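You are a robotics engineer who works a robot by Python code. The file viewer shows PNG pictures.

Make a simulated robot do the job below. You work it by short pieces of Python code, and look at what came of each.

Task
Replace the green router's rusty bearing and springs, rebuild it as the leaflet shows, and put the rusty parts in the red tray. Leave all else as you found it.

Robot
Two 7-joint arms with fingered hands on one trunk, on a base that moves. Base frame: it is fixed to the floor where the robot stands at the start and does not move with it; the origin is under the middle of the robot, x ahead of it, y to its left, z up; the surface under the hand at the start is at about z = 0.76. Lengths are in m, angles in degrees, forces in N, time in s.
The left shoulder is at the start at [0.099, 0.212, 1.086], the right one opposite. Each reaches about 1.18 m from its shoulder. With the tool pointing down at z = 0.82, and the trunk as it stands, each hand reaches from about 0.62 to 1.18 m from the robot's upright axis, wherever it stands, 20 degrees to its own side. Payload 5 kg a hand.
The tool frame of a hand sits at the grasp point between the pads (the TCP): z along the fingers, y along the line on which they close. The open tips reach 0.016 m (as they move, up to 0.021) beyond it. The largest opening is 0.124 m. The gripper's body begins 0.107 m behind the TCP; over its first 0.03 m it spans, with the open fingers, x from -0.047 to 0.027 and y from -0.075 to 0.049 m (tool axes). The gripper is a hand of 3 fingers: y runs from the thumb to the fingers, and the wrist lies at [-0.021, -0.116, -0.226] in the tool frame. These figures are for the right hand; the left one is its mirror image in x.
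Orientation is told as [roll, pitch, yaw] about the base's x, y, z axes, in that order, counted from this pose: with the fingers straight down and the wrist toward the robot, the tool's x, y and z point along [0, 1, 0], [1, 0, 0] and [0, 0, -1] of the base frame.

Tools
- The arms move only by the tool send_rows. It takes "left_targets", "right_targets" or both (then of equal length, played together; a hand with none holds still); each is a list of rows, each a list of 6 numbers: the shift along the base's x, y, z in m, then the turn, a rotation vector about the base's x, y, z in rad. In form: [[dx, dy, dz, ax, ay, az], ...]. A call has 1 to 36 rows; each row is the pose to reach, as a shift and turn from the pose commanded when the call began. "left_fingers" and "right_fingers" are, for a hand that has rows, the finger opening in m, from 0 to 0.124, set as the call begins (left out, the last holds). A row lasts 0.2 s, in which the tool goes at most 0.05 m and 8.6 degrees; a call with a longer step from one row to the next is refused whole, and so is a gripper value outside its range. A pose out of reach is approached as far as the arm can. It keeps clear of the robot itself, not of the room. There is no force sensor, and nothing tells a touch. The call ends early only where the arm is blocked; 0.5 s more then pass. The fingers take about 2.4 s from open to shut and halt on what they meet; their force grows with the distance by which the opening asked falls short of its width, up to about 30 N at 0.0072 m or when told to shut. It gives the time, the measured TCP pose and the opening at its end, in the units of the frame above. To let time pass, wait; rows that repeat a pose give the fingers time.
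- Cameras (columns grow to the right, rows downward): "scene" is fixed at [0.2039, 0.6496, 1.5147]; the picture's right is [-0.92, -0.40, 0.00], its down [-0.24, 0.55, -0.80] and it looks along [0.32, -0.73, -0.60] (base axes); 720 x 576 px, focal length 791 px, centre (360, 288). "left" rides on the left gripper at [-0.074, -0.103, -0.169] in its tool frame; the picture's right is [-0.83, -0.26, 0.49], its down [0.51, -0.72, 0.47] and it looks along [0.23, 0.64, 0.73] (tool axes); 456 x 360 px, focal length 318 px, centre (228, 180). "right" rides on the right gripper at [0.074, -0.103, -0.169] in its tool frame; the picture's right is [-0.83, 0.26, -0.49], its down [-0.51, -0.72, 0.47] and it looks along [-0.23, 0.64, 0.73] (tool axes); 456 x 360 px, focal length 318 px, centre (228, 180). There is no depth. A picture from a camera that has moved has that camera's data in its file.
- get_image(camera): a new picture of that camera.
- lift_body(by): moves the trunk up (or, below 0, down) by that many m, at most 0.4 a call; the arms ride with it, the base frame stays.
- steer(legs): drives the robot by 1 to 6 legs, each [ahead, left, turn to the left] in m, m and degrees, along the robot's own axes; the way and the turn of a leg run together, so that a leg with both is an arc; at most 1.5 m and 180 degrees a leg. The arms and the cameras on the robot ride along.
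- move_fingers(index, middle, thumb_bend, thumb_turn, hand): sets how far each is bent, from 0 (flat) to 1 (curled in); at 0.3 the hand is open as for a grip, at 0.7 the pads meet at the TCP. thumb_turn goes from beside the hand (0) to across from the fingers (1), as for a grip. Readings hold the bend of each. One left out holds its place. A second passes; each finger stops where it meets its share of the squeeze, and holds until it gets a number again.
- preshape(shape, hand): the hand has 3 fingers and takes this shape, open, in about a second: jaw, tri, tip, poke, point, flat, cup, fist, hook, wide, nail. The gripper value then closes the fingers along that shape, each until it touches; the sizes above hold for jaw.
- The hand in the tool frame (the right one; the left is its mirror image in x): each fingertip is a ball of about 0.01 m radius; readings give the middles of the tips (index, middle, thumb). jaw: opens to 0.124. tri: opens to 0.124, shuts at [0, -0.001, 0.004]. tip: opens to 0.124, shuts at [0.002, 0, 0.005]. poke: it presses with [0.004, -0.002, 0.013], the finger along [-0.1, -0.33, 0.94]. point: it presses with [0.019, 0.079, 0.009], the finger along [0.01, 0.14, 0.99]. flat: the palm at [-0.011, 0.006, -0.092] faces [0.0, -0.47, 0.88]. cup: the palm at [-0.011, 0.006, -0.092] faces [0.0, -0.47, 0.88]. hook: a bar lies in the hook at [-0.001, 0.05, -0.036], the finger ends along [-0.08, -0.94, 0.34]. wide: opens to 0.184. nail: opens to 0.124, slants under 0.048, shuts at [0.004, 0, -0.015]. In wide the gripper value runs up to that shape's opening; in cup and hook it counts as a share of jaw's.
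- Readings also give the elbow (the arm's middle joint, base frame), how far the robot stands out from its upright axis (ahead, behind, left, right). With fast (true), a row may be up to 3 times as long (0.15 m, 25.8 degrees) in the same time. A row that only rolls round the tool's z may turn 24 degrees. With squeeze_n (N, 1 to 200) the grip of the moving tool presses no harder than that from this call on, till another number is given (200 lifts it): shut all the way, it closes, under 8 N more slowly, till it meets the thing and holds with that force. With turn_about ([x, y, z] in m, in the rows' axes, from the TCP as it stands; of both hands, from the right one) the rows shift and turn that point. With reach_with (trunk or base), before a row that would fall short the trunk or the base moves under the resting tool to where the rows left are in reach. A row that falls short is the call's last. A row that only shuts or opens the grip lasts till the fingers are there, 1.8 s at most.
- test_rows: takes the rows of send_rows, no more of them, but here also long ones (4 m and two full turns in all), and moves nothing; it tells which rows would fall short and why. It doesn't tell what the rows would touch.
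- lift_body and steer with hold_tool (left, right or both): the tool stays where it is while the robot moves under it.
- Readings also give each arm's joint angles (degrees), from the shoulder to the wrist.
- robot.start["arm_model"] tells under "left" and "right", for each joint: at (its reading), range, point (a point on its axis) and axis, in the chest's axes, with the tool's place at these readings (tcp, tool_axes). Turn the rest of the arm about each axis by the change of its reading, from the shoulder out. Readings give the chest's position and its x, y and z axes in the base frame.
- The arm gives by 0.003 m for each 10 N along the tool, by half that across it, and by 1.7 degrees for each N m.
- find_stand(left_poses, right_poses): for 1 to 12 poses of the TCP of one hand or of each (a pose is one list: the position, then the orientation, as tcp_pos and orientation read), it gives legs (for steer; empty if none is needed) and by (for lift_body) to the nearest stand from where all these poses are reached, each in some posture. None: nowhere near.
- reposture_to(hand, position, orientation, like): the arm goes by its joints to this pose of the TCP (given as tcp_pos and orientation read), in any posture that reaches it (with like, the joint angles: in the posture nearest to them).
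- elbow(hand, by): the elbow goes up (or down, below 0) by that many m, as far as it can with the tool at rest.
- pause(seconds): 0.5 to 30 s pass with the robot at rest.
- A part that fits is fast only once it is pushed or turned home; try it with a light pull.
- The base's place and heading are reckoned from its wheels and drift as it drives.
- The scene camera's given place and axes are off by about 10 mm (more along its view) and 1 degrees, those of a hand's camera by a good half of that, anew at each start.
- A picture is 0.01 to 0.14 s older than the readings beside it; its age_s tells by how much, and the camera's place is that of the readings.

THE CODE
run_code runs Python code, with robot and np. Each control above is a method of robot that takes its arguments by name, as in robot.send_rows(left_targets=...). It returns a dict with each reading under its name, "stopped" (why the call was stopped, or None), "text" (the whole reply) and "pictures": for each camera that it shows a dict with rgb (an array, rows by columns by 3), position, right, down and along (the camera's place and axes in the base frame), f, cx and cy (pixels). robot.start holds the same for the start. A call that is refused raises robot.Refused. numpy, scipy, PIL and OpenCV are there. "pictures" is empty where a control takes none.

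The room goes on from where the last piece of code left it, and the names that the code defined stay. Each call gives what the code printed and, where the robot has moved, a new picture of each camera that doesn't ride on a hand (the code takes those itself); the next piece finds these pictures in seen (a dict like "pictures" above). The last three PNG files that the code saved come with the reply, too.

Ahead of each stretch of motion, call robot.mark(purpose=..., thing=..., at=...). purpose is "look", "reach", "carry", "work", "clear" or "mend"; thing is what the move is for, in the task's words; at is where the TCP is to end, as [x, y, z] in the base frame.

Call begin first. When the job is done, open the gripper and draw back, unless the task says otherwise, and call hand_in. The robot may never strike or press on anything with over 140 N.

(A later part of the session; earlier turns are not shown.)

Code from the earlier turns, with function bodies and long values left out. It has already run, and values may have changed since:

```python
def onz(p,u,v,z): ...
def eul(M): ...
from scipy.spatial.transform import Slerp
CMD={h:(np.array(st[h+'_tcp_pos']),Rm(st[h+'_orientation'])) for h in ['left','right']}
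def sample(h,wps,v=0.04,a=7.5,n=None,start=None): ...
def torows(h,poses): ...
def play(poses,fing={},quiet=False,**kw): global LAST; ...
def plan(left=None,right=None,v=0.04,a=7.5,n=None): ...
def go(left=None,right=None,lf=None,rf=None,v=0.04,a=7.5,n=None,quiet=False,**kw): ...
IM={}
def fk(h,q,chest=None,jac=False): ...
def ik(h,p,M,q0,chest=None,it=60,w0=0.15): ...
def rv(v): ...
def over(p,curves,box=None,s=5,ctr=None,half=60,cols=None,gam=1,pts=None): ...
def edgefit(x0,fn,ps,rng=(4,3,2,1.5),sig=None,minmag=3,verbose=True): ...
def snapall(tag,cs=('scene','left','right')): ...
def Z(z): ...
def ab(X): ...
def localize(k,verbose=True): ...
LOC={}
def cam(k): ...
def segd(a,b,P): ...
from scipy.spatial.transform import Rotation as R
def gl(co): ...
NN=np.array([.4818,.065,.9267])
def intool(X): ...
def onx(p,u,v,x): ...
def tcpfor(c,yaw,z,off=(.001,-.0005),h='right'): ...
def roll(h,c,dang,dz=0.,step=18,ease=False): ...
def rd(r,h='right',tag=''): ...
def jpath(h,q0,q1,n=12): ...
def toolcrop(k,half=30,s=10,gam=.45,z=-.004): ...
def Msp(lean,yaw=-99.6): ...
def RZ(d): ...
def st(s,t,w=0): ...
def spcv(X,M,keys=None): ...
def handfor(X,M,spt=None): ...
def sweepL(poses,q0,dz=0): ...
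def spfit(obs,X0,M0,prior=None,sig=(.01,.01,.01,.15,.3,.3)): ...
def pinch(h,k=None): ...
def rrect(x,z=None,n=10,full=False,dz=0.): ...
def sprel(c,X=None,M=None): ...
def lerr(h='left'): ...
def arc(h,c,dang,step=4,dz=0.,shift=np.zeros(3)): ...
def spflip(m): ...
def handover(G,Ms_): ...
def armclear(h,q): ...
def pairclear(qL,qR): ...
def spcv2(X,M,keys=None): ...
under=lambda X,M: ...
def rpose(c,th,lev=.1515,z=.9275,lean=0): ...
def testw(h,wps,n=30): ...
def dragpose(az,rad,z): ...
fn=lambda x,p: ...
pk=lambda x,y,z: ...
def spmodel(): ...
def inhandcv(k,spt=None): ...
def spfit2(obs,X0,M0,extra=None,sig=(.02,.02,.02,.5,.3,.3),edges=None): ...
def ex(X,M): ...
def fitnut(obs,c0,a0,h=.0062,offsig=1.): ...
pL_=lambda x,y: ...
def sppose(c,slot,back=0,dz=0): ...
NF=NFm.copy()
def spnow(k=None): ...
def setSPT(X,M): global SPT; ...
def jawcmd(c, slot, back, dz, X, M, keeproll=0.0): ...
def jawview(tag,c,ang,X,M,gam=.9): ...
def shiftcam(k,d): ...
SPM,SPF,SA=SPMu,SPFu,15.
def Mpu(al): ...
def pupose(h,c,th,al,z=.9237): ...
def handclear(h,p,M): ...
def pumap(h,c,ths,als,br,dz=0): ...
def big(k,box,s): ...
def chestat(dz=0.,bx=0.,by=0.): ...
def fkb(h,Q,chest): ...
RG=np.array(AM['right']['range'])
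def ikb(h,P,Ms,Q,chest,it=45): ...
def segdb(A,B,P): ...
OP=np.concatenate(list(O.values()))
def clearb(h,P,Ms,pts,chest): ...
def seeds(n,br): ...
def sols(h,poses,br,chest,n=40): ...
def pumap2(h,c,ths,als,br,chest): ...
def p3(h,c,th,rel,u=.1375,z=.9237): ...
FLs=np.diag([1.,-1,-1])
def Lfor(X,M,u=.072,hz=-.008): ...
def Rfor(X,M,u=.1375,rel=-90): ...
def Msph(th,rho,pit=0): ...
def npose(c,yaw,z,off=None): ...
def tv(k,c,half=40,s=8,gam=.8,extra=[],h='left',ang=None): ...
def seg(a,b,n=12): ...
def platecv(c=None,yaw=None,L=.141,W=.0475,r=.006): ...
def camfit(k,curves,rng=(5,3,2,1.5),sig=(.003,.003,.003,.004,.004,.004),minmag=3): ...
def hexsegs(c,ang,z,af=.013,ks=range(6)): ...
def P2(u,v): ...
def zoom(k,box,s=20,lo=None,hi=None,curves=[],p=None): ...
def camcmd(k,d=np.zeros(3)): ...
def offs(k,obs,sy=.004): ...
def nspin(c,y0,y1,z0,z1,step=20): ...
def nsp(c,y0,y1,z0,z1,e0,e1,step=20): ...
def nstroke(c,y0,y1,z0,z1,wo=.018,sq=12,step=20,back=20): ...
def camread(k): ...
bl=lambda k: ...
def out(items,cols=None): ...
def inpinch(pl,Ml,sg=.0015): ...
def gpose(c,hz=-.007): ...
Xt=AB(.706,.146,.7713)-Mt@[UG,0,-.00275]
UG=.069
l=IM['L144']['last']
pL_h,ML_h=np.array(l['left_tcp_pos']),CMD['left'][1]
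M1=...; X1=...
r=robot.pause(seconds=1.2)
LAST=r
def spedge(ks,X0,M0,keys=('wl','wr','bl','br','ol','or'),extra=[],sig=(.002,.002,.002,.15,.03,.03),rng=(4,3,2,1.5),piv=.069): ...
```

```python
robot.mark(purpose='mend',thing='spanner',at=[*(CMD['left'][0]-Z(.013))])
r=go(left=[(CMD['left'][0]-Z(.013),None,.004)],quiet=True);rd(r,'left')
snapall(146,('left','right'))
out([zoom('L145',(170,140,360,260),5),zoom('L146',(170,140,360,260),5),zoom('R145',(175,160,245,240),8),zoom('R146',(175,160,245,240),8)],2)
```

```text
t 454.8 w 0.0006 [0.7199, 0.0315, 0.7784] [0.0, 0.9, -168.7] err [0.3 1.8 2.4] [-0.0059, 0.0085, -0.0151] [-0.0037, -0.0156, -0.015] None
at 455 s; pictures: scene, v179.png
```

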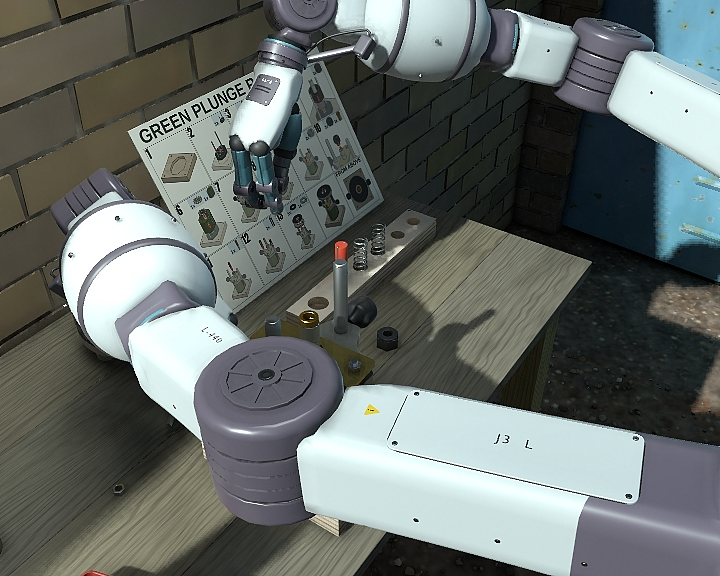

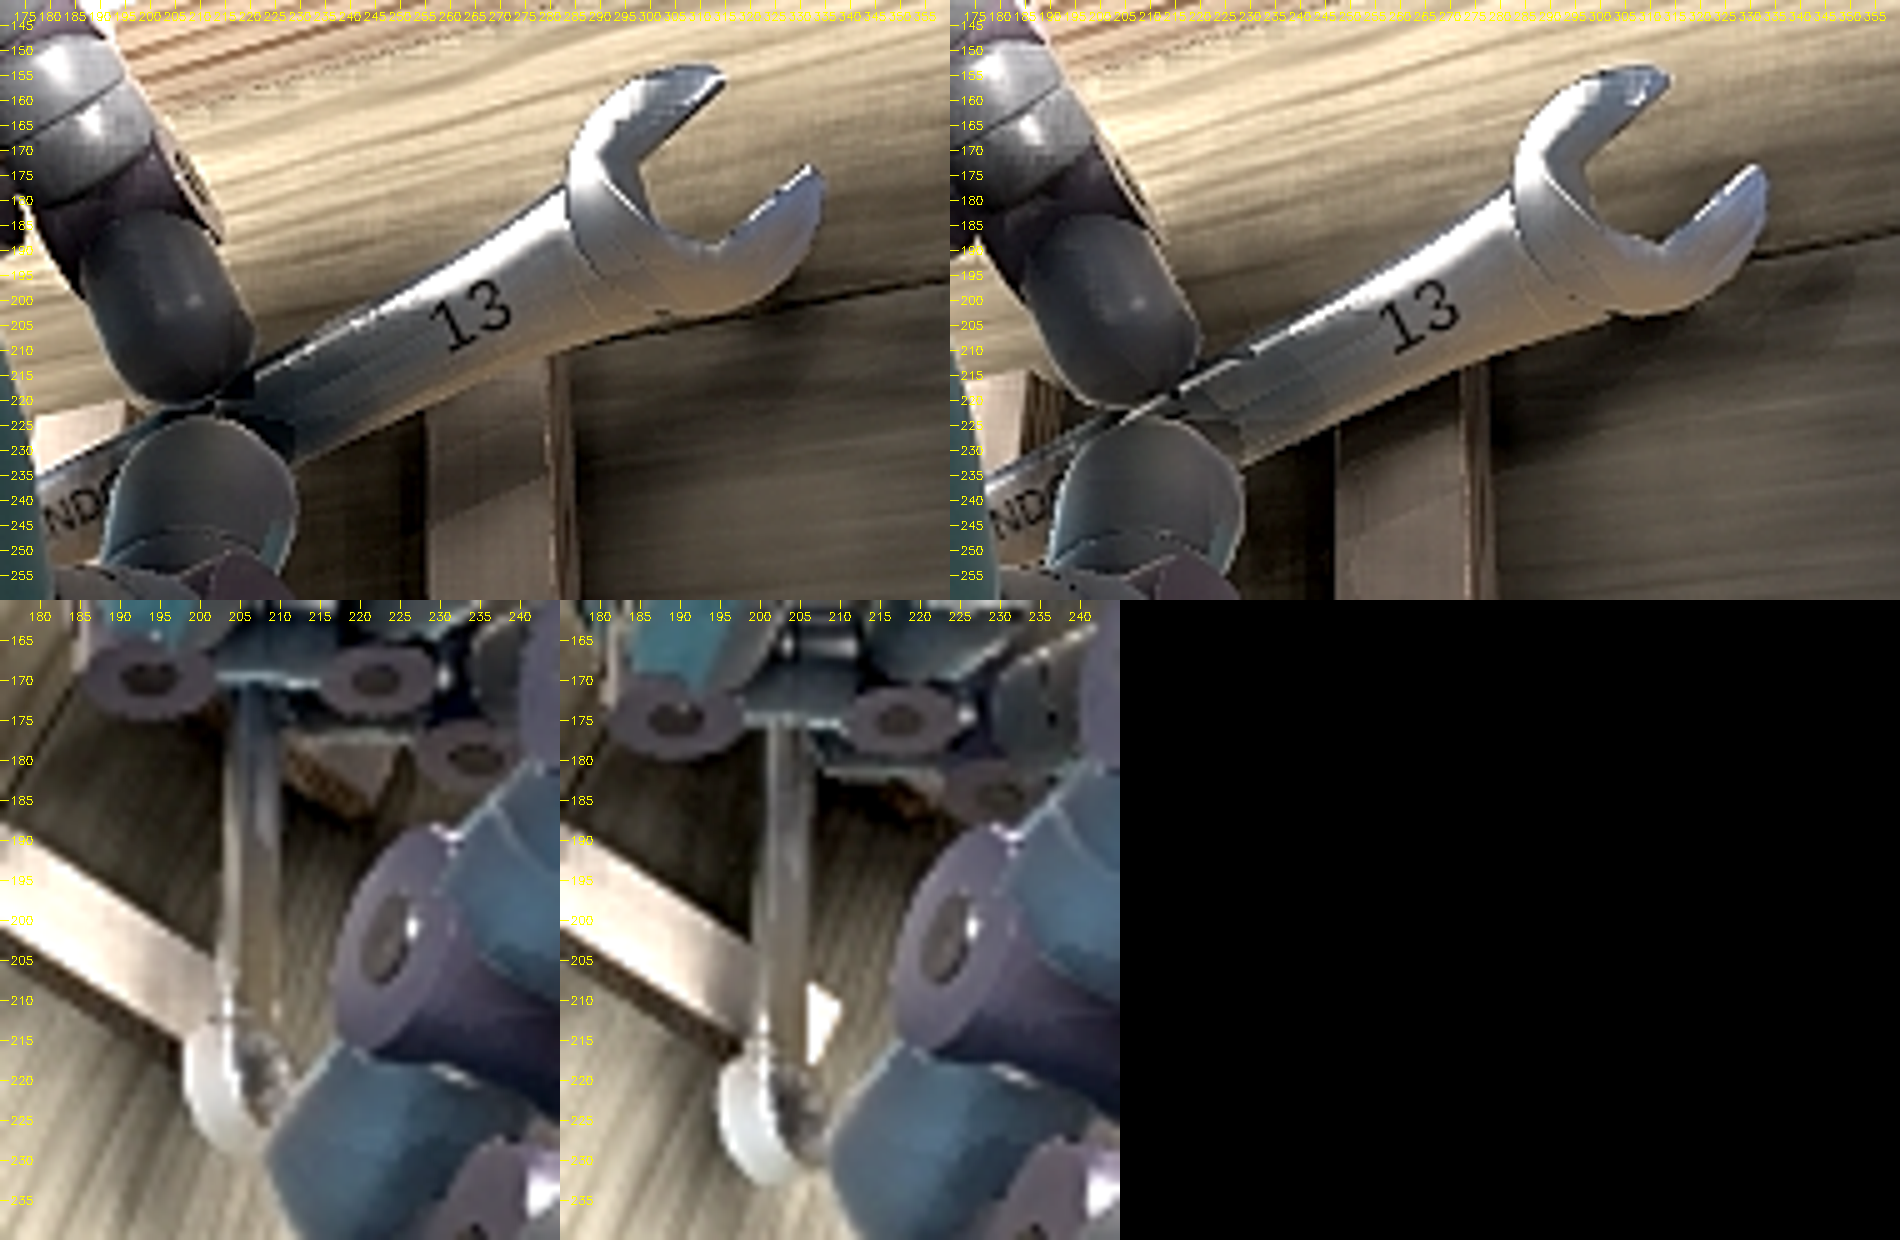

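```python
Min=FLs@Msph(-1,-45,-3);SPL=(np.array([-.003,-.002,-.0075])-Min@[UG,0,-.00275],Min)
qL0=np.array(LAST['left_joint angles']);qR0=np.array(LAST['right_joint angles'])
mg=lambda q:np.minimum(q-RG[:,0],RG[:,1]-q).min()
def track(h,q,ps,w0=.04):
    o=[]
    for p,M in ps: q,e=ik(h,p,M,q,it=20,w0=w0);o.append((q,e))
    return o
for ring in[(.70,-.04,1.0),(.72,-.03,1.04),(.66,-.07,1.04)]:
  for th in(-112,-100,-88):
    for rho in(28,40,52):
        M=Msph(th,rho);X=np.array(ring)-M@[.1495,0,0]
        pl=handfor(X,M,SPL);pr=Rfor(X,M)
        ql,el_=track('left',qL0,sample('left',[pl],n=6))[-1];qr,er=track('right',qR0,sample('right',[pr],n=6))[-1]
        print(ring,th,rho,'L',ql.round(0),'%.3f %d %.3f'%(el_,mg(ql),armclear('left',ql)),'R',qr.round(0),'%.3f %d %.3f'%(er,mg(qr),armclear('right',qr)),'pair %.3f'%pairclear(ql,qr))
```

```text
(0.7, -0.04, 1.0) -112 28 L [ 134.   37.  -87.  108.   69.  -73. -125.] 0.000 35 0.048 R [ 143.   14. -109.   47.  132. -105.   55.] 0.000 9 0.078 pair 0.109
(0.7, -0.04, 1.0) -112 40 L [ 130.   40.  -86.  113.   54.  -67. -118.] 0.000 30 0.033 R [ 144.   19. -103.   59.  119.  -99.   61.] 0.000 16 0.094 pair 0.109
(0.7, -0.04, 1.0) -112 52 L [ 125.   42.  -85.  117.   37.  -63. -111.] 0.000 26 0.019 R [145.  22. -98.  69. 107. -95.  68.] 0.000 19 0.111 pair 0.109
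(0.7, -0.04, 1.0) -100 28 L [ 137.   34.  -90.  109.   66.  -80. -110.] 0.000 33 0.043 R [ 144.    9. -115.   41.  134. -109.   41.] 0.000 6 0.084 pair 0.089
(0.7, -0.04, 1.0) -100 40 L [ 133.   36.  -90.  115.   50.  -77. -103.] 0.000 29 0.027 R [ 145.   16. -106.   55.  120. -100.   48.] 0.000 14 0.098 pair 0.109
(0.7, -0.04, 1.0) -100 52 L [129.  38. -91. 119.  33. -75. -97.] 0.000 25 0.014 R [145.  21. -98.  67. 107. -95.  56.] 0.000 19 0.115 pair 0.109
(0.7, -0.04, 1.0) -88 28 L [140.  31. -94. 109.  66. -85. -95.] 0.000 29 0.039 R [ 145.    4. -120.   37.  134. -111.   27.] 0.000 3 0.096 pair 0.032
(0.7, -0.04, 1.0) -88 40 L [138.  32. -95. 115.  51. -85. -89.] 0.000 29 0.019 R [ 146.   13. -108.   53.  120. -101.   36.] 0.000 13 0.108 pair 0.086
(0.7, -0.04, 1.0) -88 52 L [136.  32. -98. 118.  35. -86. -83.] 0.000 25 -0.006 R [145.  20. -98.  66. 107. -95.  44.] 0.000 19 0.123 pair 0.109
(0.72, -0.03, 1.04) -112 28 L [ 136.   37.  -85.  103.   73.  -75. -129.] 0.000 33 0.092 R [ 145.    8. -113.   34.  136. -110.   50.] 0.000 4 0.087 pair 0.109
(0.72, -0.03, 1.04) -112 40 L [ 132.   40.  -84.  110.   58.  -68. -122.] 0.000 34 0.076 R [ 147.   14. -106.   49.  122. -102.   57.] 0.000 12 0.102 pair 0.109
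(0.72, -0.03, 1.04) -112 52 L [ 127.   42.  -84.  114.   42.  -62. -115.] 0.000 29 0.051 R [147.  18. -99.  61. 109. -97.  64.] 0.000 17 0.119 pair 0.109
(0.72, -0.03, 1.04) -100 28 L [ 139.   34.  -88.  105.   69.  -80. -114.] 0.000 31 0.086 R [ 145.    0. -126.   24.  143. -113.   32.] 0.012 2 0.092 pair 0.050
(0.72, -0.03, 1.04) -100 40 L [ 135.   37.  -88.  112.   54.  -77. -107.] 0.000 32 0.070 R [ 147.   10. -109.   45.  124. -104.   44.] 0.000 11 0.108 pair 0.107
(0.72, -0.03, 1.04) -100 52 L [ 132.   38.  -89.  116.   37.  -74. -101.] 0.000 27 0.056 R [ 147.   17. -100.   59.  109.  -97.   52.] 0.000 17 0.124 pair 0.109
(0.72, -0.03, 1.04) -88 28 L [ 142.   31.  -91.  105.   69.  -86. -100.] 0.000 27 0.077 R [ 141.   -8. -134.    8.  143. -113.   14.] 0.051 2 0.098 pair -0.032
(0.72, -0.03, 1.04) -88 40 L [140.  32. -93. 111.  54. -85. -94.] 0.000 29 0.062 R [ 148.    7. -111.   42.  124. -105.   31.] 0.000 10 0.119 pair 0.059
(0.72, -0.03, 1.04) -88 52 L [137.  33. -95. 116.  38. -85. -88.] 0.000 28 0.039 R [ 147.   15. -100.   58.  109.  -98.   40.] 0.000 17 0.133 pair 0.108
(0.66, -0.07, 1.04) -112 28 L [ 137.   35.  -85.  111.   71.  -78. -120.] 0.000 32 0.051 R [ 148.   22. -108.   59.  133. -105.   59.] 0.000 9 0.123 pair 0.109
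(0.66, -0.07, 1.04) -112 40 L [ 133.   38.  -84.  117.   56.  -73. -114.] 0.000 26 0.041 R [ 148.   25. -102.   68.  121. -100.   65.] 0.000 14 0.138 pair 0.109
(0.66, -0.07, 1.04) -112 52 L [ 129.   40.  -85.  122.   39.  -69. -107.] 0.000 22 0.027 R [148.  28. -97.  77. 109. -97.  71.] 0.000 17 0.156 pair 0.109
(0.66, -0.07, 1.04) -100 28 L [ 140.   32.  -88.  112.   69.  -84. -105.] 0.000 29 0.034 R [ 149.   17. -114.   55.  134. -108.   46.] 0.000 7 0.123 pair 0.108
(0.66, -0.07, 1.04) -100 40 L [137.  34. -89. 118.  54. -82. -99.] 0.000 25 0.024 R [ 149.   22. -105.   65.  122. -101.   52.] 0.000 13 0.138 pair 0.109
(0.66, -0.07, 1.04) -100 52 L [134.  35. -91. 123.  37. -81. -93.] 0.000 21 0.008 R [148.  27. -98.  75. 109. -97.  59.] 0.000 17 0.156 pair 0.109
(0.66, -0.07, 1.04) -88 28 L [144.  28. -92. 112.  70. -89. -91.] 0.000 25 0.023 R [ 150.   13. -118.   52.  135. -109.   33.] 0.000 5 0.128 pair 0.058
(0.66, -0.07, 1.04) -88 40 L [143.  29. -94. 117.  56. -89. -85.] 0.000 25 0.013 R [ 150.   20. -107.   63.  122. -102.   40.] 0.000 12 0.143 pair 0.098
(0.66, -0.07, 1.04) -88 52 L [141.  28. -98. 121.  41. -91. -79.] 0.000 22 0.001 R [148.  25. -98.  74. 109. -97.  47.] 0.000 17 0.160 pair 0.109
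at 455 s; pictures: none, as the robot has not moved
```

```python
MHo=Msph(-108,42);XHo=np.array([.70,-.04,1.0])-MHo@[.1495,0,0]
plH=handfor(XHo,MHo,SPL);prH=Rfor(XHo,MHo);print(plH[0].round(3),eul(plH[1]),prH[0].round(3),eul(prH[1]))
def mix(M0,M1,s): return Slerp([0,1],R.from_matrix([M0,M1]))([s])[0].as_matrix()
p0,M0=CMD['left']
wl=[(p0+Z(.06),mix(M0,plH[1],.05)),(np.array([.725,.035,.93]),mix(M0,plH[1],.35)),(np.array([.725,.037,.985]),mix(M0,plH[1],.7)),plH]
pre=(prH[0]-.055*prH[1][:,2]+MHo[:,0]*.01,prH[1])
wr=[(np.array([.72,-.15,1.0]),mix(CMD['right'][1],pre[1],.5)),pre]
ps=plan(wl,wr,a=7.5);print({h:len(v) for h,v in ps.items()})
def fingcl(h,p,M,P=None):
    sx=1 if h=='right' else -1;P=OP if P is None else P
    cs=[([0,.04,-.09],[0,.055,-.045],.022),([0,.055,-.045],[0,.015,-.01],.015),([0,-.045,-.11],[0,-.045,-.02],.022)]
    return min(segd(p+M@a,p+M@b,P).min()-r for a,b,r in cs)
TL=track('left',qL0,ps['left']);TR=track('right',qR0,ps['right'])
for (ql,a),(qr,b),pl,pr in zip(TL,TR,ps['left'],ps['right']): print(ql.round(0),'%.3f %.3f'%(armclear('left',ql),fingcl('left',*pl)),qr.round(0),'%.3f %.3f pair %.3f'%(armclear('right',qr),b,pairclear(ql,qr)))
r_=robot.test_rows(left_targets=torows('left',ps['left']),right_targets=torows('right',ps['right']));print(r_['text'][:600])
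```

```text
[0.733 0.031 0.996] [  15.699    86.8879 -179.2748] [ 0.709 -0.03   1.   ] [ -0.  48. -18.]
{'left': 16, 'right': 16}
[ 129.   11. -102.   49.  125. -105. -130.] 0.020 0.038 [127.  42. -76.  81. 113. -78. -41.] 0.137 0.000 pair 0.093
[ 133.   12. -105.   53.  128. -103. -130.] 0.045 0.033 [129.  41. -77.  80. 111. -79. -33.] 0.131 0.000 pair 0.081
[ 136.   15. -105.   59.  126.  -99. -129.] 0.041 0.032 [130.  40. -78.  79. 109. -80. -26.] 0.125 0.000 pair 0.072
[ 138.   18. -104.   66.  122.  -95. -127.] 0.040 0.027 [132.  39. -79.  78. 108. -81. -19.] 0.119 0.000 pair 0.074
[ 140.   20. -102.   72.  118.  -92. -126.] 0.044 0.024 [133.  38. -81.  77. 107. -83. -12.] 0.112 0.000 pair 0.086
[ 141.   23. -100.   77.  113.  -90. -124.] 0.051 0.026 [134.  37. -82.  76. 106. -85.  -5.] 0.106 0.000 pair 0.101
[ 141.   25.  -98.   82.  108.  -87. -123.] 0.054 0.029 [136.  36. -84.  74. 105. -86.   1.] 0.101 0.000 pair 0.101
[ 141.   28.  -95.   87.  102.  -85. -121.] 0.054 0.030 [137.  35. -86.  72. 105. -88.   7.] 0.095 0.000 pair 0.090
[ 140.   30.  -93.   92.   96.  -83. -120.] 0.054 0.032 [139.  32. -88.  69. 106. -90.  14.] 0.090 0.000 pair 0.081
[ 140.   32.  -92.   97.   90.  -81. -118.] 0.055 0.035 [140.  30. -91.  67. 107. -91.  20.] 0.086 0.000 pair 0.086
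[ 139.   33.  -90.  101.   83.  -79. -117.] 0.055 0.038 [142.  27. -93.  64. 108. -93.  26.] 0.082 0.000 pair 0.105
[ 137.   35.  -89.  105.   76.  -77. -116.] 0.050 0.039 [143.  24. -96.  60. 110. -95.  32.] 0.079 0.000 pair 0.131
[ 136.   36.  -89.  108.   69.  -75. -114.] 0.043 0.037 [145.  22. -99.  57. 113. -97.  37.] 0.078 0.000 pair 0.160
[ 134.   38.  -88.  111.   61.  -73. -113.] 0.037 0.034 [ 146.   18. -103.   53.  116.  -99.   42.] 0.077 0.000 pair 0.162
[ 132.   39.  -88.  114.   53.  -70. -112.] 0.031 0.030 [ 147.   15. -106.   48.  120. -101.   47.] 0.078 0.000 pair 0.162
[ 131.   39.  -88.  115.   50.  -69. -111.] 0.028 0.029 [ 147.   14. -108.   46.  122. -102.   49.] 0.078 0.000 pair 0.162
every row is in reach
left fingertips at the last pose, as now bent (base frame): [[0.718, 0.042, 0.99], [0.66, 0.038, 1.004], [0.719, 0.039, 1.014]]
right fingertips at the last pose, as now bent (base frame): [[0.749, -0.04, 1.031], [0.741, -0.063, 1.031], [0.741, -0.05, 1.039]]
at 455 s; pictures: scene
```

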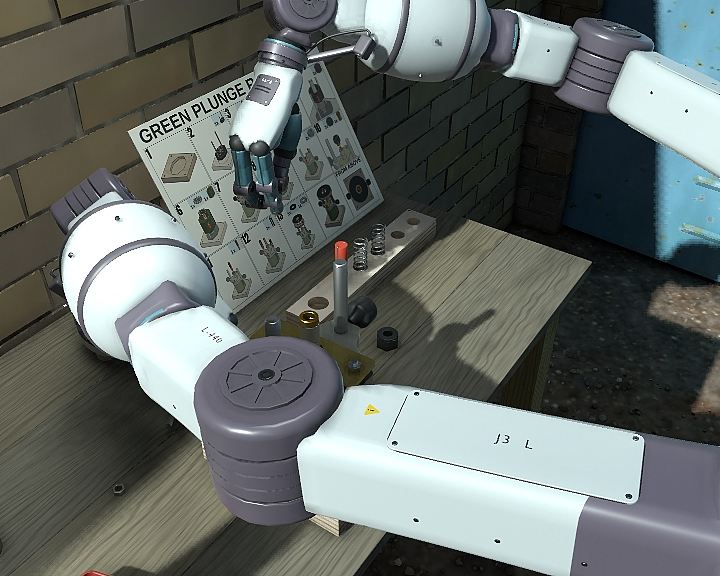

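```python
robot.mark(purpose='carry',thing='spanner',at=[*plH[0]])
r=play(ps,{'right':.04},quiet=True);rd(r,'left');rd(r,'right');print(r['left_joint angles'],r['right_joint angles'],r['right_fingertips'])
snapall(147)
out([big('L147',(0,0,456,360),2),big('R147',(0,0,456,360),2)],2)
```

```text
t 459.1 w 0.0001 [0.7301, 0.0317, 0.9984] [12.9, 86.9, 178.0] err [-2.9  0.5  2.8] [-0.0068, 0.0056, -0.0134] [-0.0035, -0.0083, -0.0175] None 
 t 459.1 w 0.0392 [0.746, -0.05, 1.0381] [0.0, 48.1, -17.7] err [0.9 2.5 1.1] [0.0115, 0.0299, 0.0052] [-0.0004, -0.0312, 0.0039] None 
[134.5, 39.4, -91.9, 115.2, 50.6, -67.7, -109.4] [143.4, 14.4, -97.4, 45.8, 112.4, -105.8, 51.1] [[0.0115, 0.0299, 0.0052], [-0.012, 0.0297, 0.0048], [-0.0004, -0.0312, 0.0039]]
at 459 s; pictures: scene, v180.png
```

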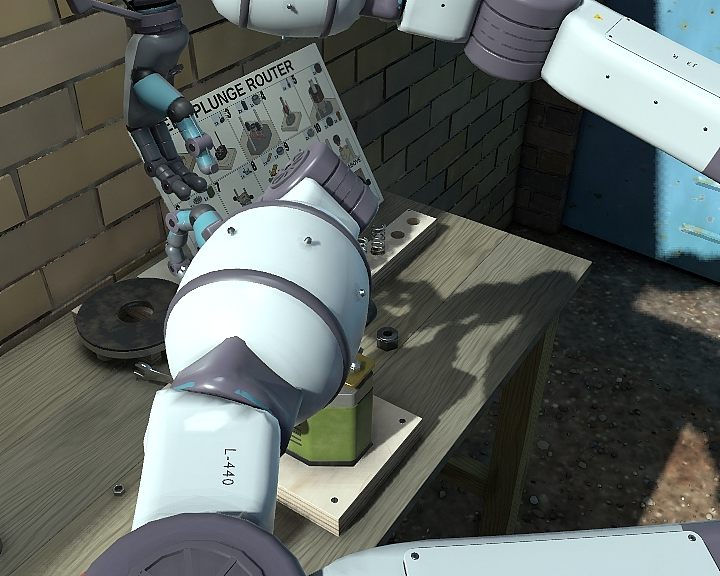

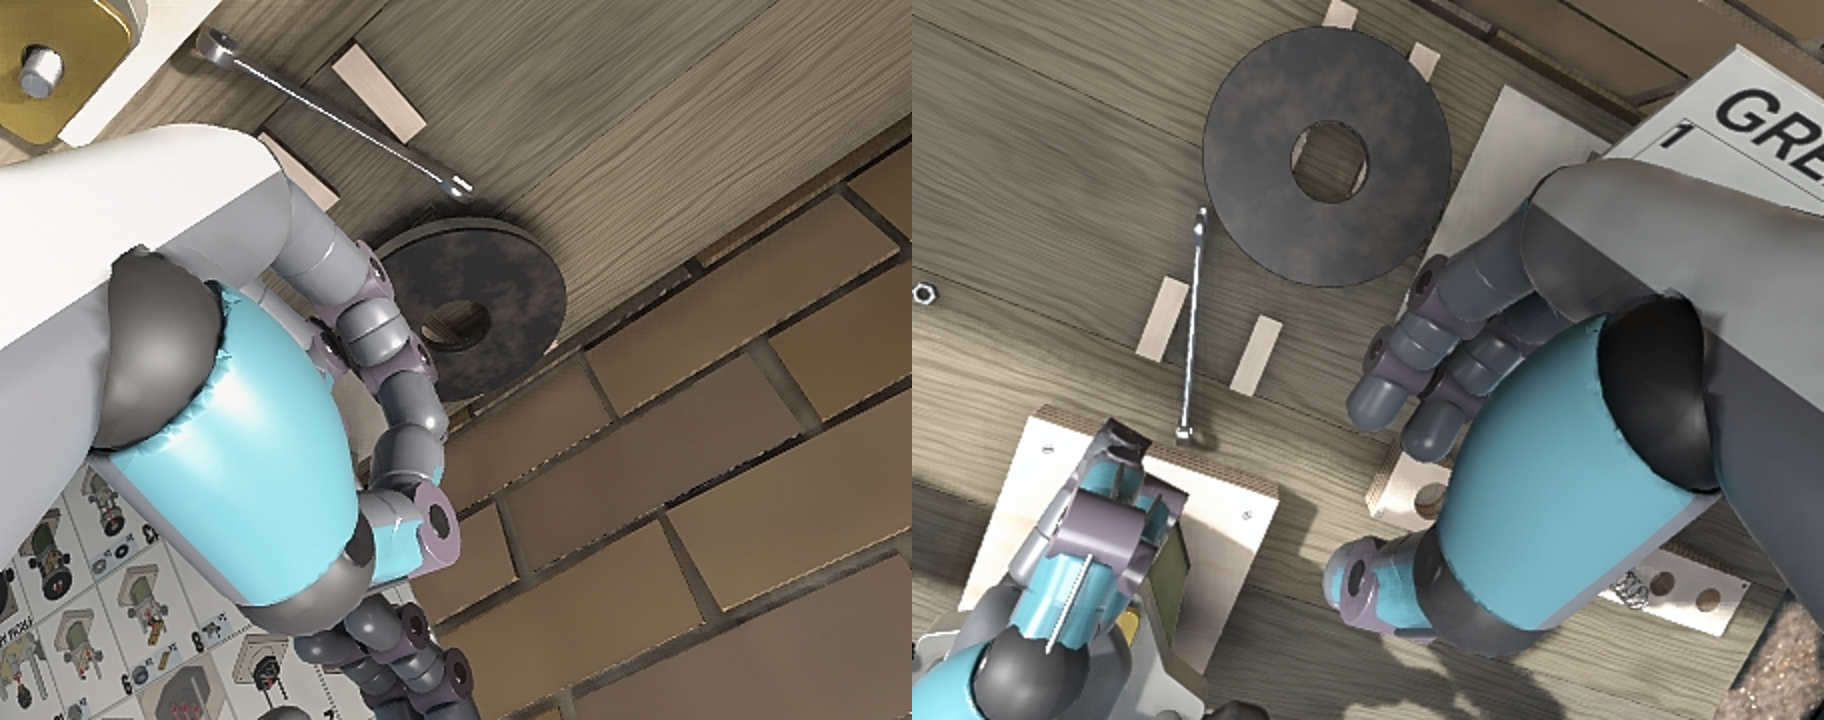

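```python
for k in('R147','L147'): localize(k)
out([zoom('R147',(115,95,175,230),7),zoom('L147',(90,5,245,110),7),zoom('S147',(125,350,185,395),12)],3)
```

```text
R147 11 dp [-1.6  0.5  0.8] [ 0.06  0.1  -0.03] sd [0.48 0.5  0.59]
L147 55 dp [-0.4 -0.4  0.8] [ 0.13 -0.11 -0.03] sd [0.32 0.31 0.35]
at 459 s; pictures: v181.png
```

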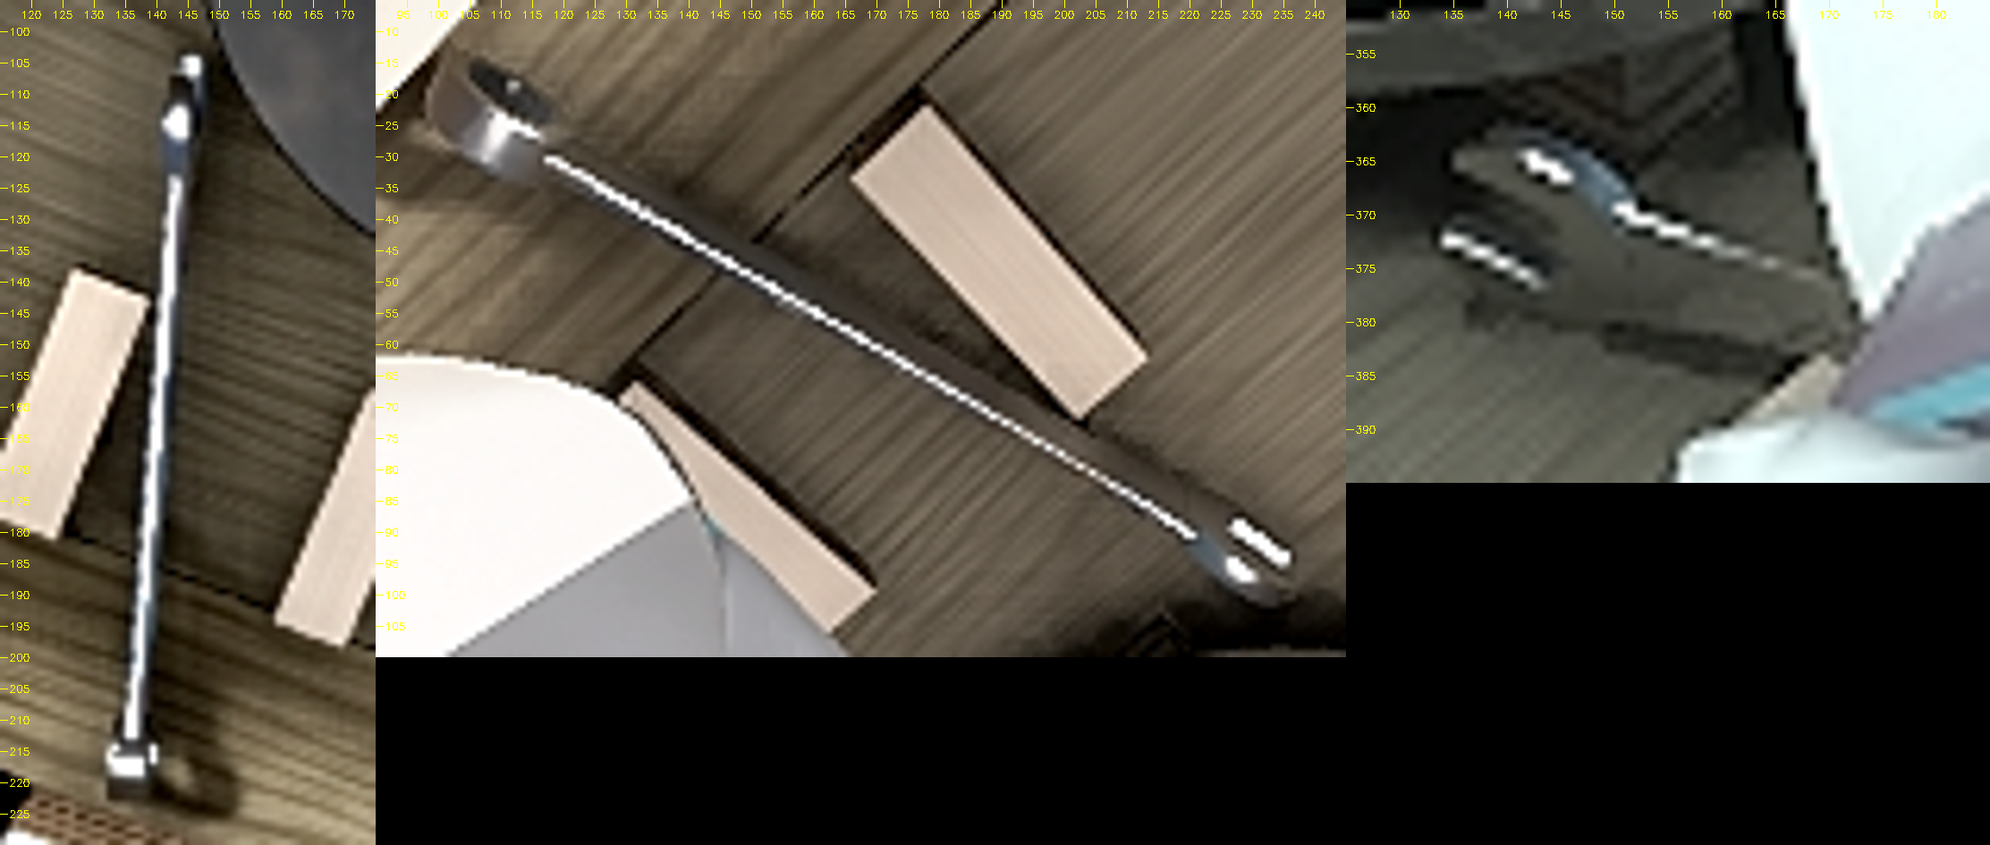

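```python
rg_=onz(cam('R147'),135.6,216.5,.7813);jw=onz(cam('R147'),143.3,116,.790);print(rg_,jw,onz(cam('L147'),107.5,27,.7813),onz(cam('L147'),225,96,.790))
th=np.degrees(np.arctan2(*(rg_-jw)[1::-1]));print(th,np.linalg.norm(rg_-jw),ab(rg_),ab(jw))
def sp2(X,M):
    B=X+M@[0,0,-.0055];return spcv(X,M,['wl','wr','bl','br','ol','or','hl','hr','ring'])+spcv(B+M@[0,0,.0006],M,['wl','wr','bl','br','ol','or'])+[X+(SPM['ring']-[0,0,.008])@M.T]
ims=[];HY={}
for roll_ in(90,-90):
    M=Msph(th,roll_,1.6);X=np.r_[rg_[:2],.7713]-M@[.1495,0,-.00275];HY[roll_]=(X,M)
    ims+=[zoom('L147',(200,70,250,110),12,curves=sp2(X,M)),zoom('S147',(125,355,175,395),12,curves=sp2(X,M)),zoom('L147',(90,5,140,45),12,curves=sp2(X,M))]
out(ims,3)
```

```text
[0.6539 0.0309 0.7813] [0.7963 0.0486 0.79  ] [0.6497 0.0304 0.7813] [0.7914 0.0475 0.79  ]
-172.8912030373425 0.1437939893017721 [0.6378 0.1473 0.7813] [0.7748 0.1902 0.79  ]
at 459 s; pictures: v182.png
```

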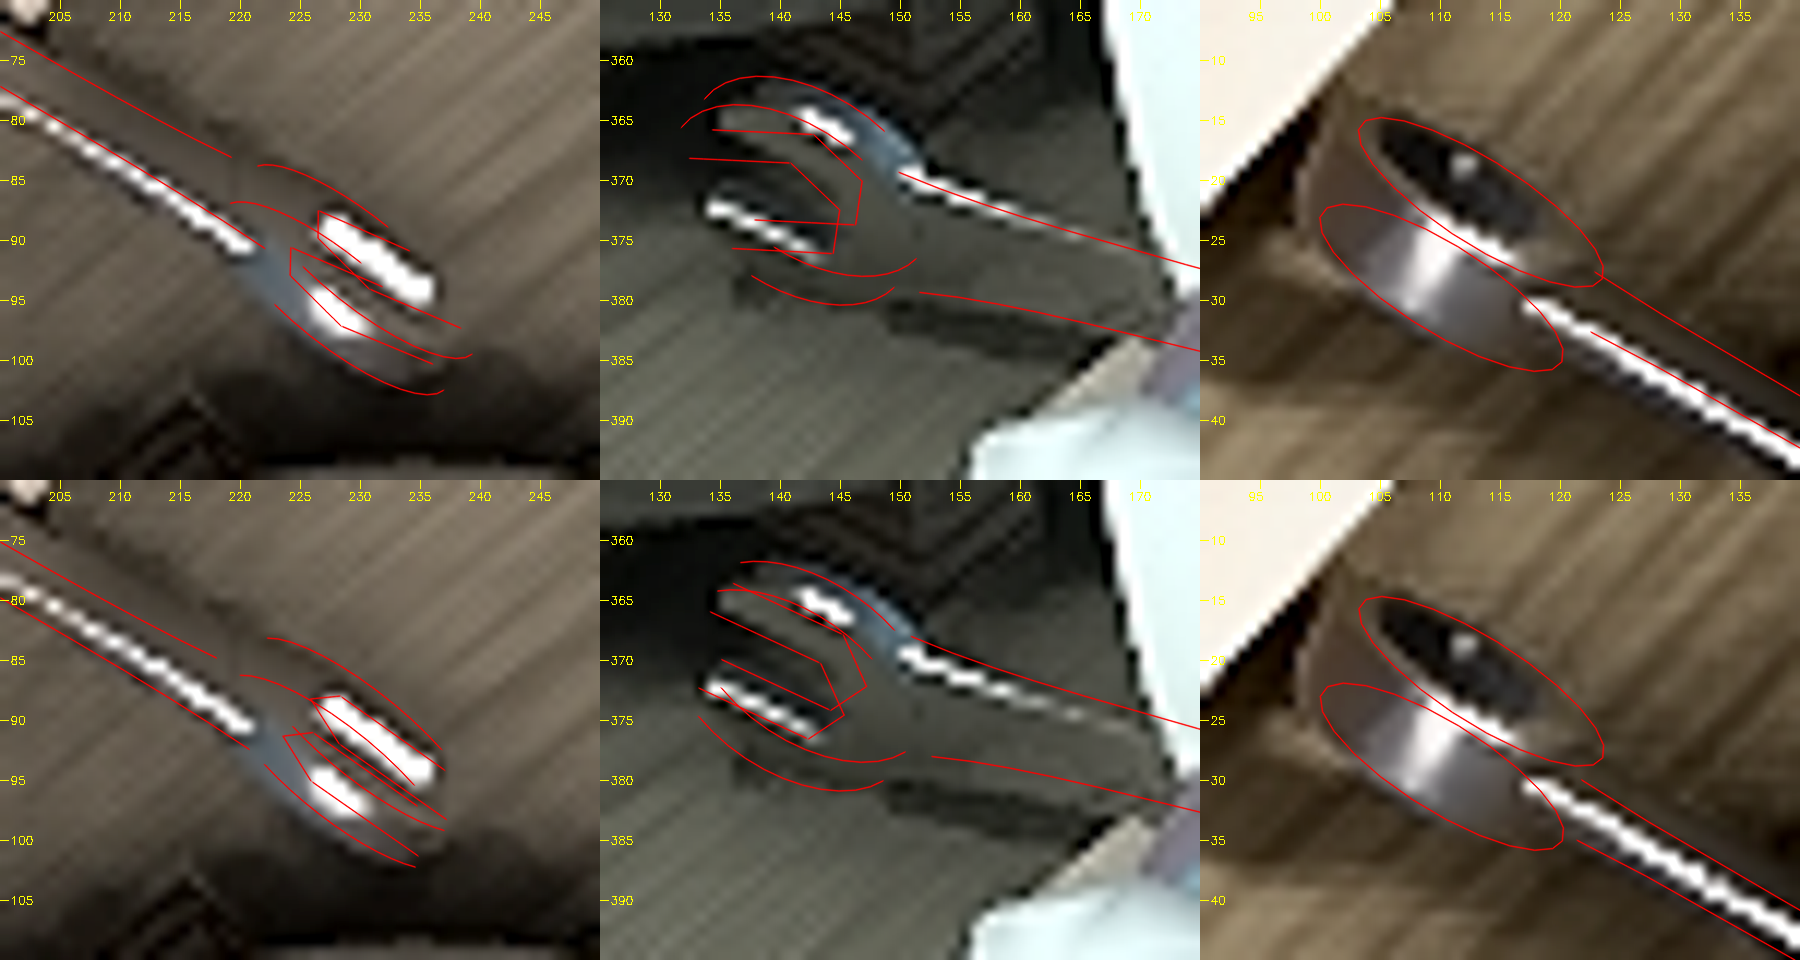

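```python
def line(h,c,ths,rel,br,chest,n=60):
    ps=[p3(h,c,t,rel) for t in ths];s,Q,cl,el=sols(h,ps,br,chest,n=n)
    return ' '.join('%d:%s'%(t,'x' if handclear(h,*p)<.006 else '.' if v<2 else int(v)) for t,v,p in zip(ths,s,ps)),Q
for dz,bx in((.15,0),(.3,0),(0,-.15),(.15,-.12)):
    ch=chestat(dz,bx)
    for br in(1,-1):
        print(dz,bx,br,'R near +90',line('right',NN,range(-180,-84,10),90,br,ch)[0])
        print(dz,bx,br,'L near -90',line('left',NN,range(66,170,10),-90,br,ch)[0])
    print('   R far',line('right',NF,range(-75,31,15),90,-1,ch)[0],'| L far',line('left',NF,range(-45,76,15),-90,-1,ch)[0])
```

```text
0.15 0 1 R near +90 -180:2 -170:. -160:. -150:. -140:5 -130:9 -120:13 -110:9 -100:7 -90:5
0.15 0 1 L near -90 66:10 76:. 86:. 96:. 106:. 116:2 126:5 136:9 146:8 156:4 166:.
0.15 0 -1 R near +90 -180:8 -170:9 -160:11 -150:13 -140:14 -130:15 -120:13 -110:9 -100:7 -90:6
0.15 0 -1 L near -90 66:10 76:6 86:2 96:. 106:. 116:2 126:5 136:9 146:11 156:10 166:14
   R far -75:. -60:28 -45:36 -30:25 -15:44 0:51 15:39 30:27 | L far -45:. -30:25 -15:33 0:45 15:49 30:35 45:24 60:. 75:.
0.3 0 1 R near +90 -180:. -170:. -160:2 -150:7 -140:13 -130:18 -120:23 -110:25 -100:17 -90:5
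0.3 0 1 L near -90 66:12 76:. 86:. 96:. 106:12 116:20 126:23 136:21 146:16 156:9 166:5
0.3 0 -1 R near +90 -180:7 -170:8 -160:11 -150:12 -140:12 -130:12 -120:24 -110:26 -100:24 -90:23
0.3 0 -1 L near -90 66:28 76:24 86:21 96:19 106:19 116:20 126:16 136:10 146:16 156:12 166:12
   R far -75:. -60:46 -45:38 -30:40 -15:50 0:38 15:. 30:. | L far -45:. -30:. -15:. 0:38 15:52 30:48 45:32 60:. 75:.
0 -0.15 1 R near +90 -180:4 -170:8 -160:10 -150:10 -140:13 -130:14 -120:10 -110:15 -100:13 -90:13
0 -0.15 1 L near -90 66:19 76:14 86:10 96:8 106:7 116:9 126:12 136:12 146:12 156:10 166:6
0 -0.15 -1 R near +90 -180:7 -170:10 -160:12 -150:11 -140:13 -130:15 -120:14 -110:15 -100:13 -90:13
0 -0.15 -1 L near -90 66:19 76:14 86:10 96:8 106:7 116:9 126:12 136:11 146:12 156:12 166:6
   R far -75:. -60:39 -45:2 -30:29 -15:44 0:40 15:. 30:. | L far -45:. -30:. -15:. 0:36 15:48 30:34 45:12 60:. 75:.
0.15 -0.12 1 R near +90 -180:2 -170:4 -160:5 -150:9 -140:11 -130:11 -120:15 -110:20 -100:14 -90:7
0.15 -0.12 1 L near -90 66:19 76:6 86:. 96:. 106:9 116:16 126:17 136:15 146:9 156:6 166:2
0.15 -0.12 -1 R near +90 -180:7 -170:10 -160:12 -150:15 -140:16 -130:17 -120:17 -110:18 -100:20 -90:20
0.15 -0.12 -1 L near -90 66:26 76:21 86:17 96:15 106:15 116:16 126:16 136:15 146:14 156:15 166:13
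   R far -75:. -60:45 -45:24 -30:38 -15:43 0:22 15:. 30:. | L far -45:. -30:. -15:. 0:20 15:50 30:39 45:30 60:. 75:.
at 459 s; pictures: none, as the robot has not moved
```

```python
for dz in(.15,.22,.3):
    ch=chestat(dz)
    for c,ths in((NN,range(66,170,12)),(NF,range(-40,61,20))):
        ps=[p3('left',c,t,-90) for t in ths];s,Q,cl,el=sols('left',ps,-1,ch,n=120)
        print(dz);print(np.c_[list(ths),s.round(0),Q.round(0),cl.round(3),el.round(2),[round(handclear('left',*p),3) for p in ps]])
```

```text
0.15
[[  66.      10.     -30.     136.      19.     134.     -12.     -44.     -54.       0.065    0.26     0.54     1.38     0.008]
 [  78.       5.     -38.     131.      29.     139.      -0.     -60.     -61.       0.082    0.25     0.56     1.33     0.032]
 [  90.       2.      22.     -20.       4.     142.      -6.     -80.     162.       0.007   -0.08     0.05     0.78     0.056]
 [ 102.      -1.      17.     -22.      -4.     143.     -24.     -74.     171.      -0.036   -0.12     0.03     0.79     0.08 ]
 [ 114.       2.      25.       7.     -27.     142.     -36.     -96.    -144.       0.099   -0.07     0.25     0.75     0.089]
 [ 126.       6.      19.     -11.     -26.     138.     -56.     -90.    -147.       0.006   -0.11     0.1      0.77     0.095]
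 [ 138.      11.      22.     -12.     -32.     133.     -67.     -99.    -137.       0.022   -0.09     0.09     0.77     0.099]
 [ 150.      14.     136.       3.    -133.     127.      80.     -99.       2.       0.101    0.4      0.21     1.35     0.099]
 [ 162.      15.     136.      -1.    -132.     120.      91.     -98.       5.       0.097    0.4      0.18     1.35     0.099]]
0.15
[[ -40.      15.     110.       6.    -104.      22.     148.    -100.      63.       0.055    0.41     0.23     1.14     0.1  ]
 [ -20.      33.     102.      24.     -79.      49.     129.     -82.      87.       0.101    0.37     0.37     1.1      0.101]
 [   0.      47.      91.      35.     -63.      69.     115.     -68.     108.       0.091    0.31     0.46     1.05     0.098]
 [  20.      45.      97.      48.     -80.      86.     115.     -41.     127.       0.066    0.26     0.54     1.11     0.088]
 [  40.      20.      54.      26.     -13.     102.      59.     -72.     152.       0.01     0.15     0.41     0.85     0.055]
 [  60.      -1.     117.      58.    -113.     115.      25.     -30.    -112.      -0.008    0.22     0.6      1.21     0.023]]
0.22
[[  66.      18.      36.      52.     -34.     126.      23.     -50.    -148.       0.065    0.01     0.58     1.       0.008]
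 [  78.      13.      24.      34.     -19.     131.      11.     -64.    -153.       0.082   -0.06     0.47     0.9      0.032]
 [  90.      10.      23.      31.     -24.     134.      -5.     -73.    -140.       0.09    -0.07     0.45     0.89     0.056]
 [ 102.       9.      14.       5.     -15.     135.     -22.     -75.    -155.       0.08    -0.14     0.25     0.83     0.08 ]
 [ 114.      10.      14.       0.     -21.     134.     -38.     -80.    -145.       0.041   -0.15     0.2      0.83     0.089]
 [ 126.      13.      16.      -2.     -28.     131.     -50.     -89.    -134.       0.038   -0.13     0.18     0.83     0.095]
 [ 138.      11.     121.      10.    -135.     126.      57.    -104.      -8.       0.102    0.39     0.27     1.32     0.099]
 [ 150.      12.     122.       5.    -134.     120.      71.    -103.      -1.       0.101    0.4      0.23     1.33     0.099]
 [ 162.      14.     123.       1.    -133.     113.      83.    -101.       4.       0.097    0.4      0.19     1.34     0.099]]
0.22
[[ -40.      -1.     100.      -2.     -97.       3.     140.    -104.      55.       0.066    0.38     0.23     1.18     0.1  ]
 [ -20.      30.      96.      16.     -79.      32.     128.     -85.      77.       0.099    0.36     0.31     1.15     0.101]
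 [   0.      47.      85.      30.     -64.      58.     115.     -68.     100.       0.091    0.3      0.42     1.1      0.098]
 [  20.      48.      86.      43.     -76.      78.     116.     -42.     120.       0.066    0.25     0.52     1.13     0.088]
 [  40.      31.      47.      17.      -7.      94.      54.     -72.     141.       0.025    0.12     0.35     0.89     0.055]
 [  60.      -1.     124.      46.    -137.     108.      -6.     -25.     -71.      -0.008    0.27     0.54     1.33     0.023]]
0.3
[[  66.      28.      39.      53.     -49.     116.      15.     -40.    -138.       0.065    0.01     0.58     1.1      0.008]
 [  78.      23.      23.      40.     -31.     121.       5.     -52.    -141.       0.082   -0.06     0.51     1.01     0.032]
 [  90.      20.      13.      21.     -18.     124.      -8.     -61.    -150.       0.09    -0.14     0.37     0.94     0.056]
 [ 102.      19.      15.      22.     -27.     125.     -22.     -71.    -131.       0.095   -0.12     0.38     0.94     0.08 ]
 [ 114.      20.      18.      20.     -34.     124.     -32.     -83.    -120.       0.099   -0.1      0.35     0.93     0.089]
 [ 126.      23.      15.       7.     -31.     121.     -46.     -87.    -120.       0.081   -0.13     0.25     0.91     0.095]
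 [ 138.      21.      15.      -2.     -31.     116.     -57.     -93.    -115.       0.028   -0.13     0.18     0.91     0.099]
 [ 150.      15.      17.      -8.     -31.     110.     -64.    -100.    -108.       0.007   -0.11     0.13     0.92     0.099]
 [ 162.      13.     108.       2.    -133.     103.      74.    -102.       1.       0.097    0.37     0.2      1.33     0.099]]
0.3
[[ -40.      -1.      79.      11.     -45.      34.      90.    -103.    -171.       0.075    0.31     0.28     1.15     0.1  ]
 [ -20.      -1.      92.       1.    -146.       3.    -163.     -90.      60.       0.1      0.36     0.24     1.25     0.101]
 [   0.      38.      75.      18.     -44.      40.      98.     -76.      90.       0.091    0.28     0.34     1.13     0.098]
 [  20.      57.      71.      34.     -59.      65.     107.     -49.     112.       0.066    0.22     0.46     1.13     0.088]
 [  40.      36.      45.      21.     -16.      84.      60.     -59.     136.       0.025    0.1      0.38     0.99     0.055]
 [  60.      -1.     104.      46.    -124.      98.      -8.     -22.     -78.      -0.008    0.24     0.54     1.32     0.023]]
at 459 s; pictures: none, as the robot has not moved
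```

```python
def fam(h,ps,chest,q0,w0=.1):
    o=[];q=np.array(q0,float)
    for p,M in ps:
        q,e=ik(h,p,M,q,chest,it=80,w0=w0);o.append(np.r_[e*1e3,mg(q),q,fk(h,q,chest,True)[2][3]*100,fk(h,q,chest,True)[2][5]*100])
    return np.array(o).round(0)
for dz in(0,.1,.2):
    ch=chestat(dz);ths=[-160,-150,-142,-130,-120,-110,-100]
    print(dz);print(np.c_[ths,fam('right',[p3('right',NN,t,90) for t in ths],ch,[136,3,-133,127,80,-99,2])])
    ths=[20,0,-20,-40];print(np.c_[ths,fam('right',[p3('right',NF,t,90) for t in ths],ch,[116,25,-75,67,127,-78,107])])
P=lambda p:[*map(float,p[0]),*map(float,eul(p[1]))]
for ths in([-145,-130,-112],[-145]):
    r_=robot.find_stand(right_poses=[P(p3('right',NN,t,90)) for t in ths]);print(r_['text'][:400])
```

```text
0
[[-160.    0.   10.  158.   -9. -116.  116.  111. -105.    1.   39.  -10.  130.   29.   24.  104.]
 [-150.    0.   11.  158.   -7. -115.  122.  103. -104.   -3.   39.  -12.  131.   27.   21.  104.]
 [-142.    0.   11.  158.   -4. -115.  128.   96. -104.   -6.   39.  -14.  131.   25.   17.  104.]
 [-130.    0.    9.  158.    1. -116.  135.   85. -103.  -13.   40.  -18.  131.   23.   12.  104.]
 [-120.    0.    4.  157.    6. -117.  140.   75. -102.  -20.   40.  -23.  130.   22.    8.  104.]
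 [-110.   23.    2.  155.   13. -118.  142.   63. -102.  -29.   40.  -29.  129.   24.    4.  104.]
 [-100.   52.    2.  151.   23. -117.  142.   50. -100.  -43.   40.  -37.  125.   28.    1.  104.]]
[[  20.    0.   31.  110.   23.  -62.   67.  117.  -84.  110.   42.  -37.   96.   78.  -13.  104.]
 [   0.    0.   43.  108.   35.  -64.   84.  112.  -66.  129.   37.  -46.   95.   71.  -18.  104.]
 [ -20.    0.   29.  137.   46. -109.  100.  125.  -29.  143.   33.  -53.  113.   63.  -21.  104.]
 [ -40.   63.    2.  168.   34. -145.  115.  156.    5.  140.   31.  -46.  132.   54.  -18.  107.]]
0.1
[[-160.    0.   11.  143.  -12. -124.  111.  102. -101.    2.   39.   -8.  133.   29.   24.  104.]
 [-150.    0.   13.  144.  -10. -124.  117.   94. -100.   -1.   39.   -9.  134.   27.   21.  104.]
 [-142.    0.   15.  145.   -8. -125.  123.   87.  -99.   -4.   39.  -11.  135.   25.   17.  104.]
 [-130.    0.   14.  145.   -4. -127.  130.   75.  -98.   -9.   40.  -15.  135.   23.   12.  104.]
 [-120.    0.    9.  144.    1. -128.  135.   64.  -99.  -15.   40.  -19.  134.   22.    8.  104.]
 [-110.    0.    5.  141.    9. -129.  139.   50. -100.  -25.   41.  -26.  131.   23.    3.  104.]
 [-100.    0.    3.  134.   21. -125.  141.   34. -100.  -43.   40.  -36.  125.   24.   -1.  104.]]
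[[  20.    0.   32.  100.   18.  -63.   56.  114.  -83.  100.   39.  -33.  102.   78.  -13.  104.]
 [   0.    0.   48.   93.   30.  -59.   75.  106.  -67.  121.   34.  -42.   99.   71.  -18.  104.]
 [ -20.    0.   33.  116.   44.  -98.   93.  118.  -31.  139.   32.  -51.  113.   63.  -21.  104.]
 [ -40.    6.    2.  148.   34. -145.  108.  150.    8.  138.   33.  -46.  133.   54.  -20.  104.]]
0.2
[[-160.    0.   11.  125.  -12. -128.  102.   91. -102.    1.   38.   -8.  133.   29.   24.  104.]
 [-150.    0.   13.  126.  -10. -130.  109.   83. -101.   -1.   39.  -10.  134.   27.   21.  104.]
 [-142.    0.   14.  126.   -8. -131.  114.   76. -101.   -4.   39.  -12.  134.   25.   17.  104.]
 [-130.    0.   14.  126.   -3. -132.  121.   63. -101.  -10.   40.  -16.  134.   23.   12.  104.]
 [-120.    0.   13.  124.    3. -133.  126.   50. -102.  -18.   40.  -21.  132.   22.    8.  104.]
 [-110.    0.   12.  119.   13. -130.  129.   34. -103.  -32.   40.  -30.  128.   23.    3.  104.]
 [-100.    0.   12.  106.   28. -118.  132.   15. -102.  -57.   35.  -41.  119.   24.   -1.  104.]]
[[ 20.   0.  31.  93.  10. -63.  36. 112. -84.  86.  37. -27. 111.  78. -13. 104.]
 [  0.   0.  46.  83.  23. -55.  62. 103. -68. 110.  31. -37. 105.  71. -18. 104.]
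 [-20.   0.  37.  80.  35. -62.  82.  95. -47. 135.  26. -46. 105.  63. -21. 104.]
 [-40.   0.  20.  48.  -3.   2.  98.  36. -83. 136.  14. -19.  85.  54. -20. 104.]]
code235:12: UserWarning: Gimbal lock detected. Setting third angle to zero since it is not possible to uniquely determine all angles.
  r_=robot.find_stand(right_poses=[P(p3('right',NN,t,90)) for t in ths]);print(r_['text'][:400])
legs: []
by: 0.0
legs: []
by: 0.0
at 459 s; pictures: scene
```

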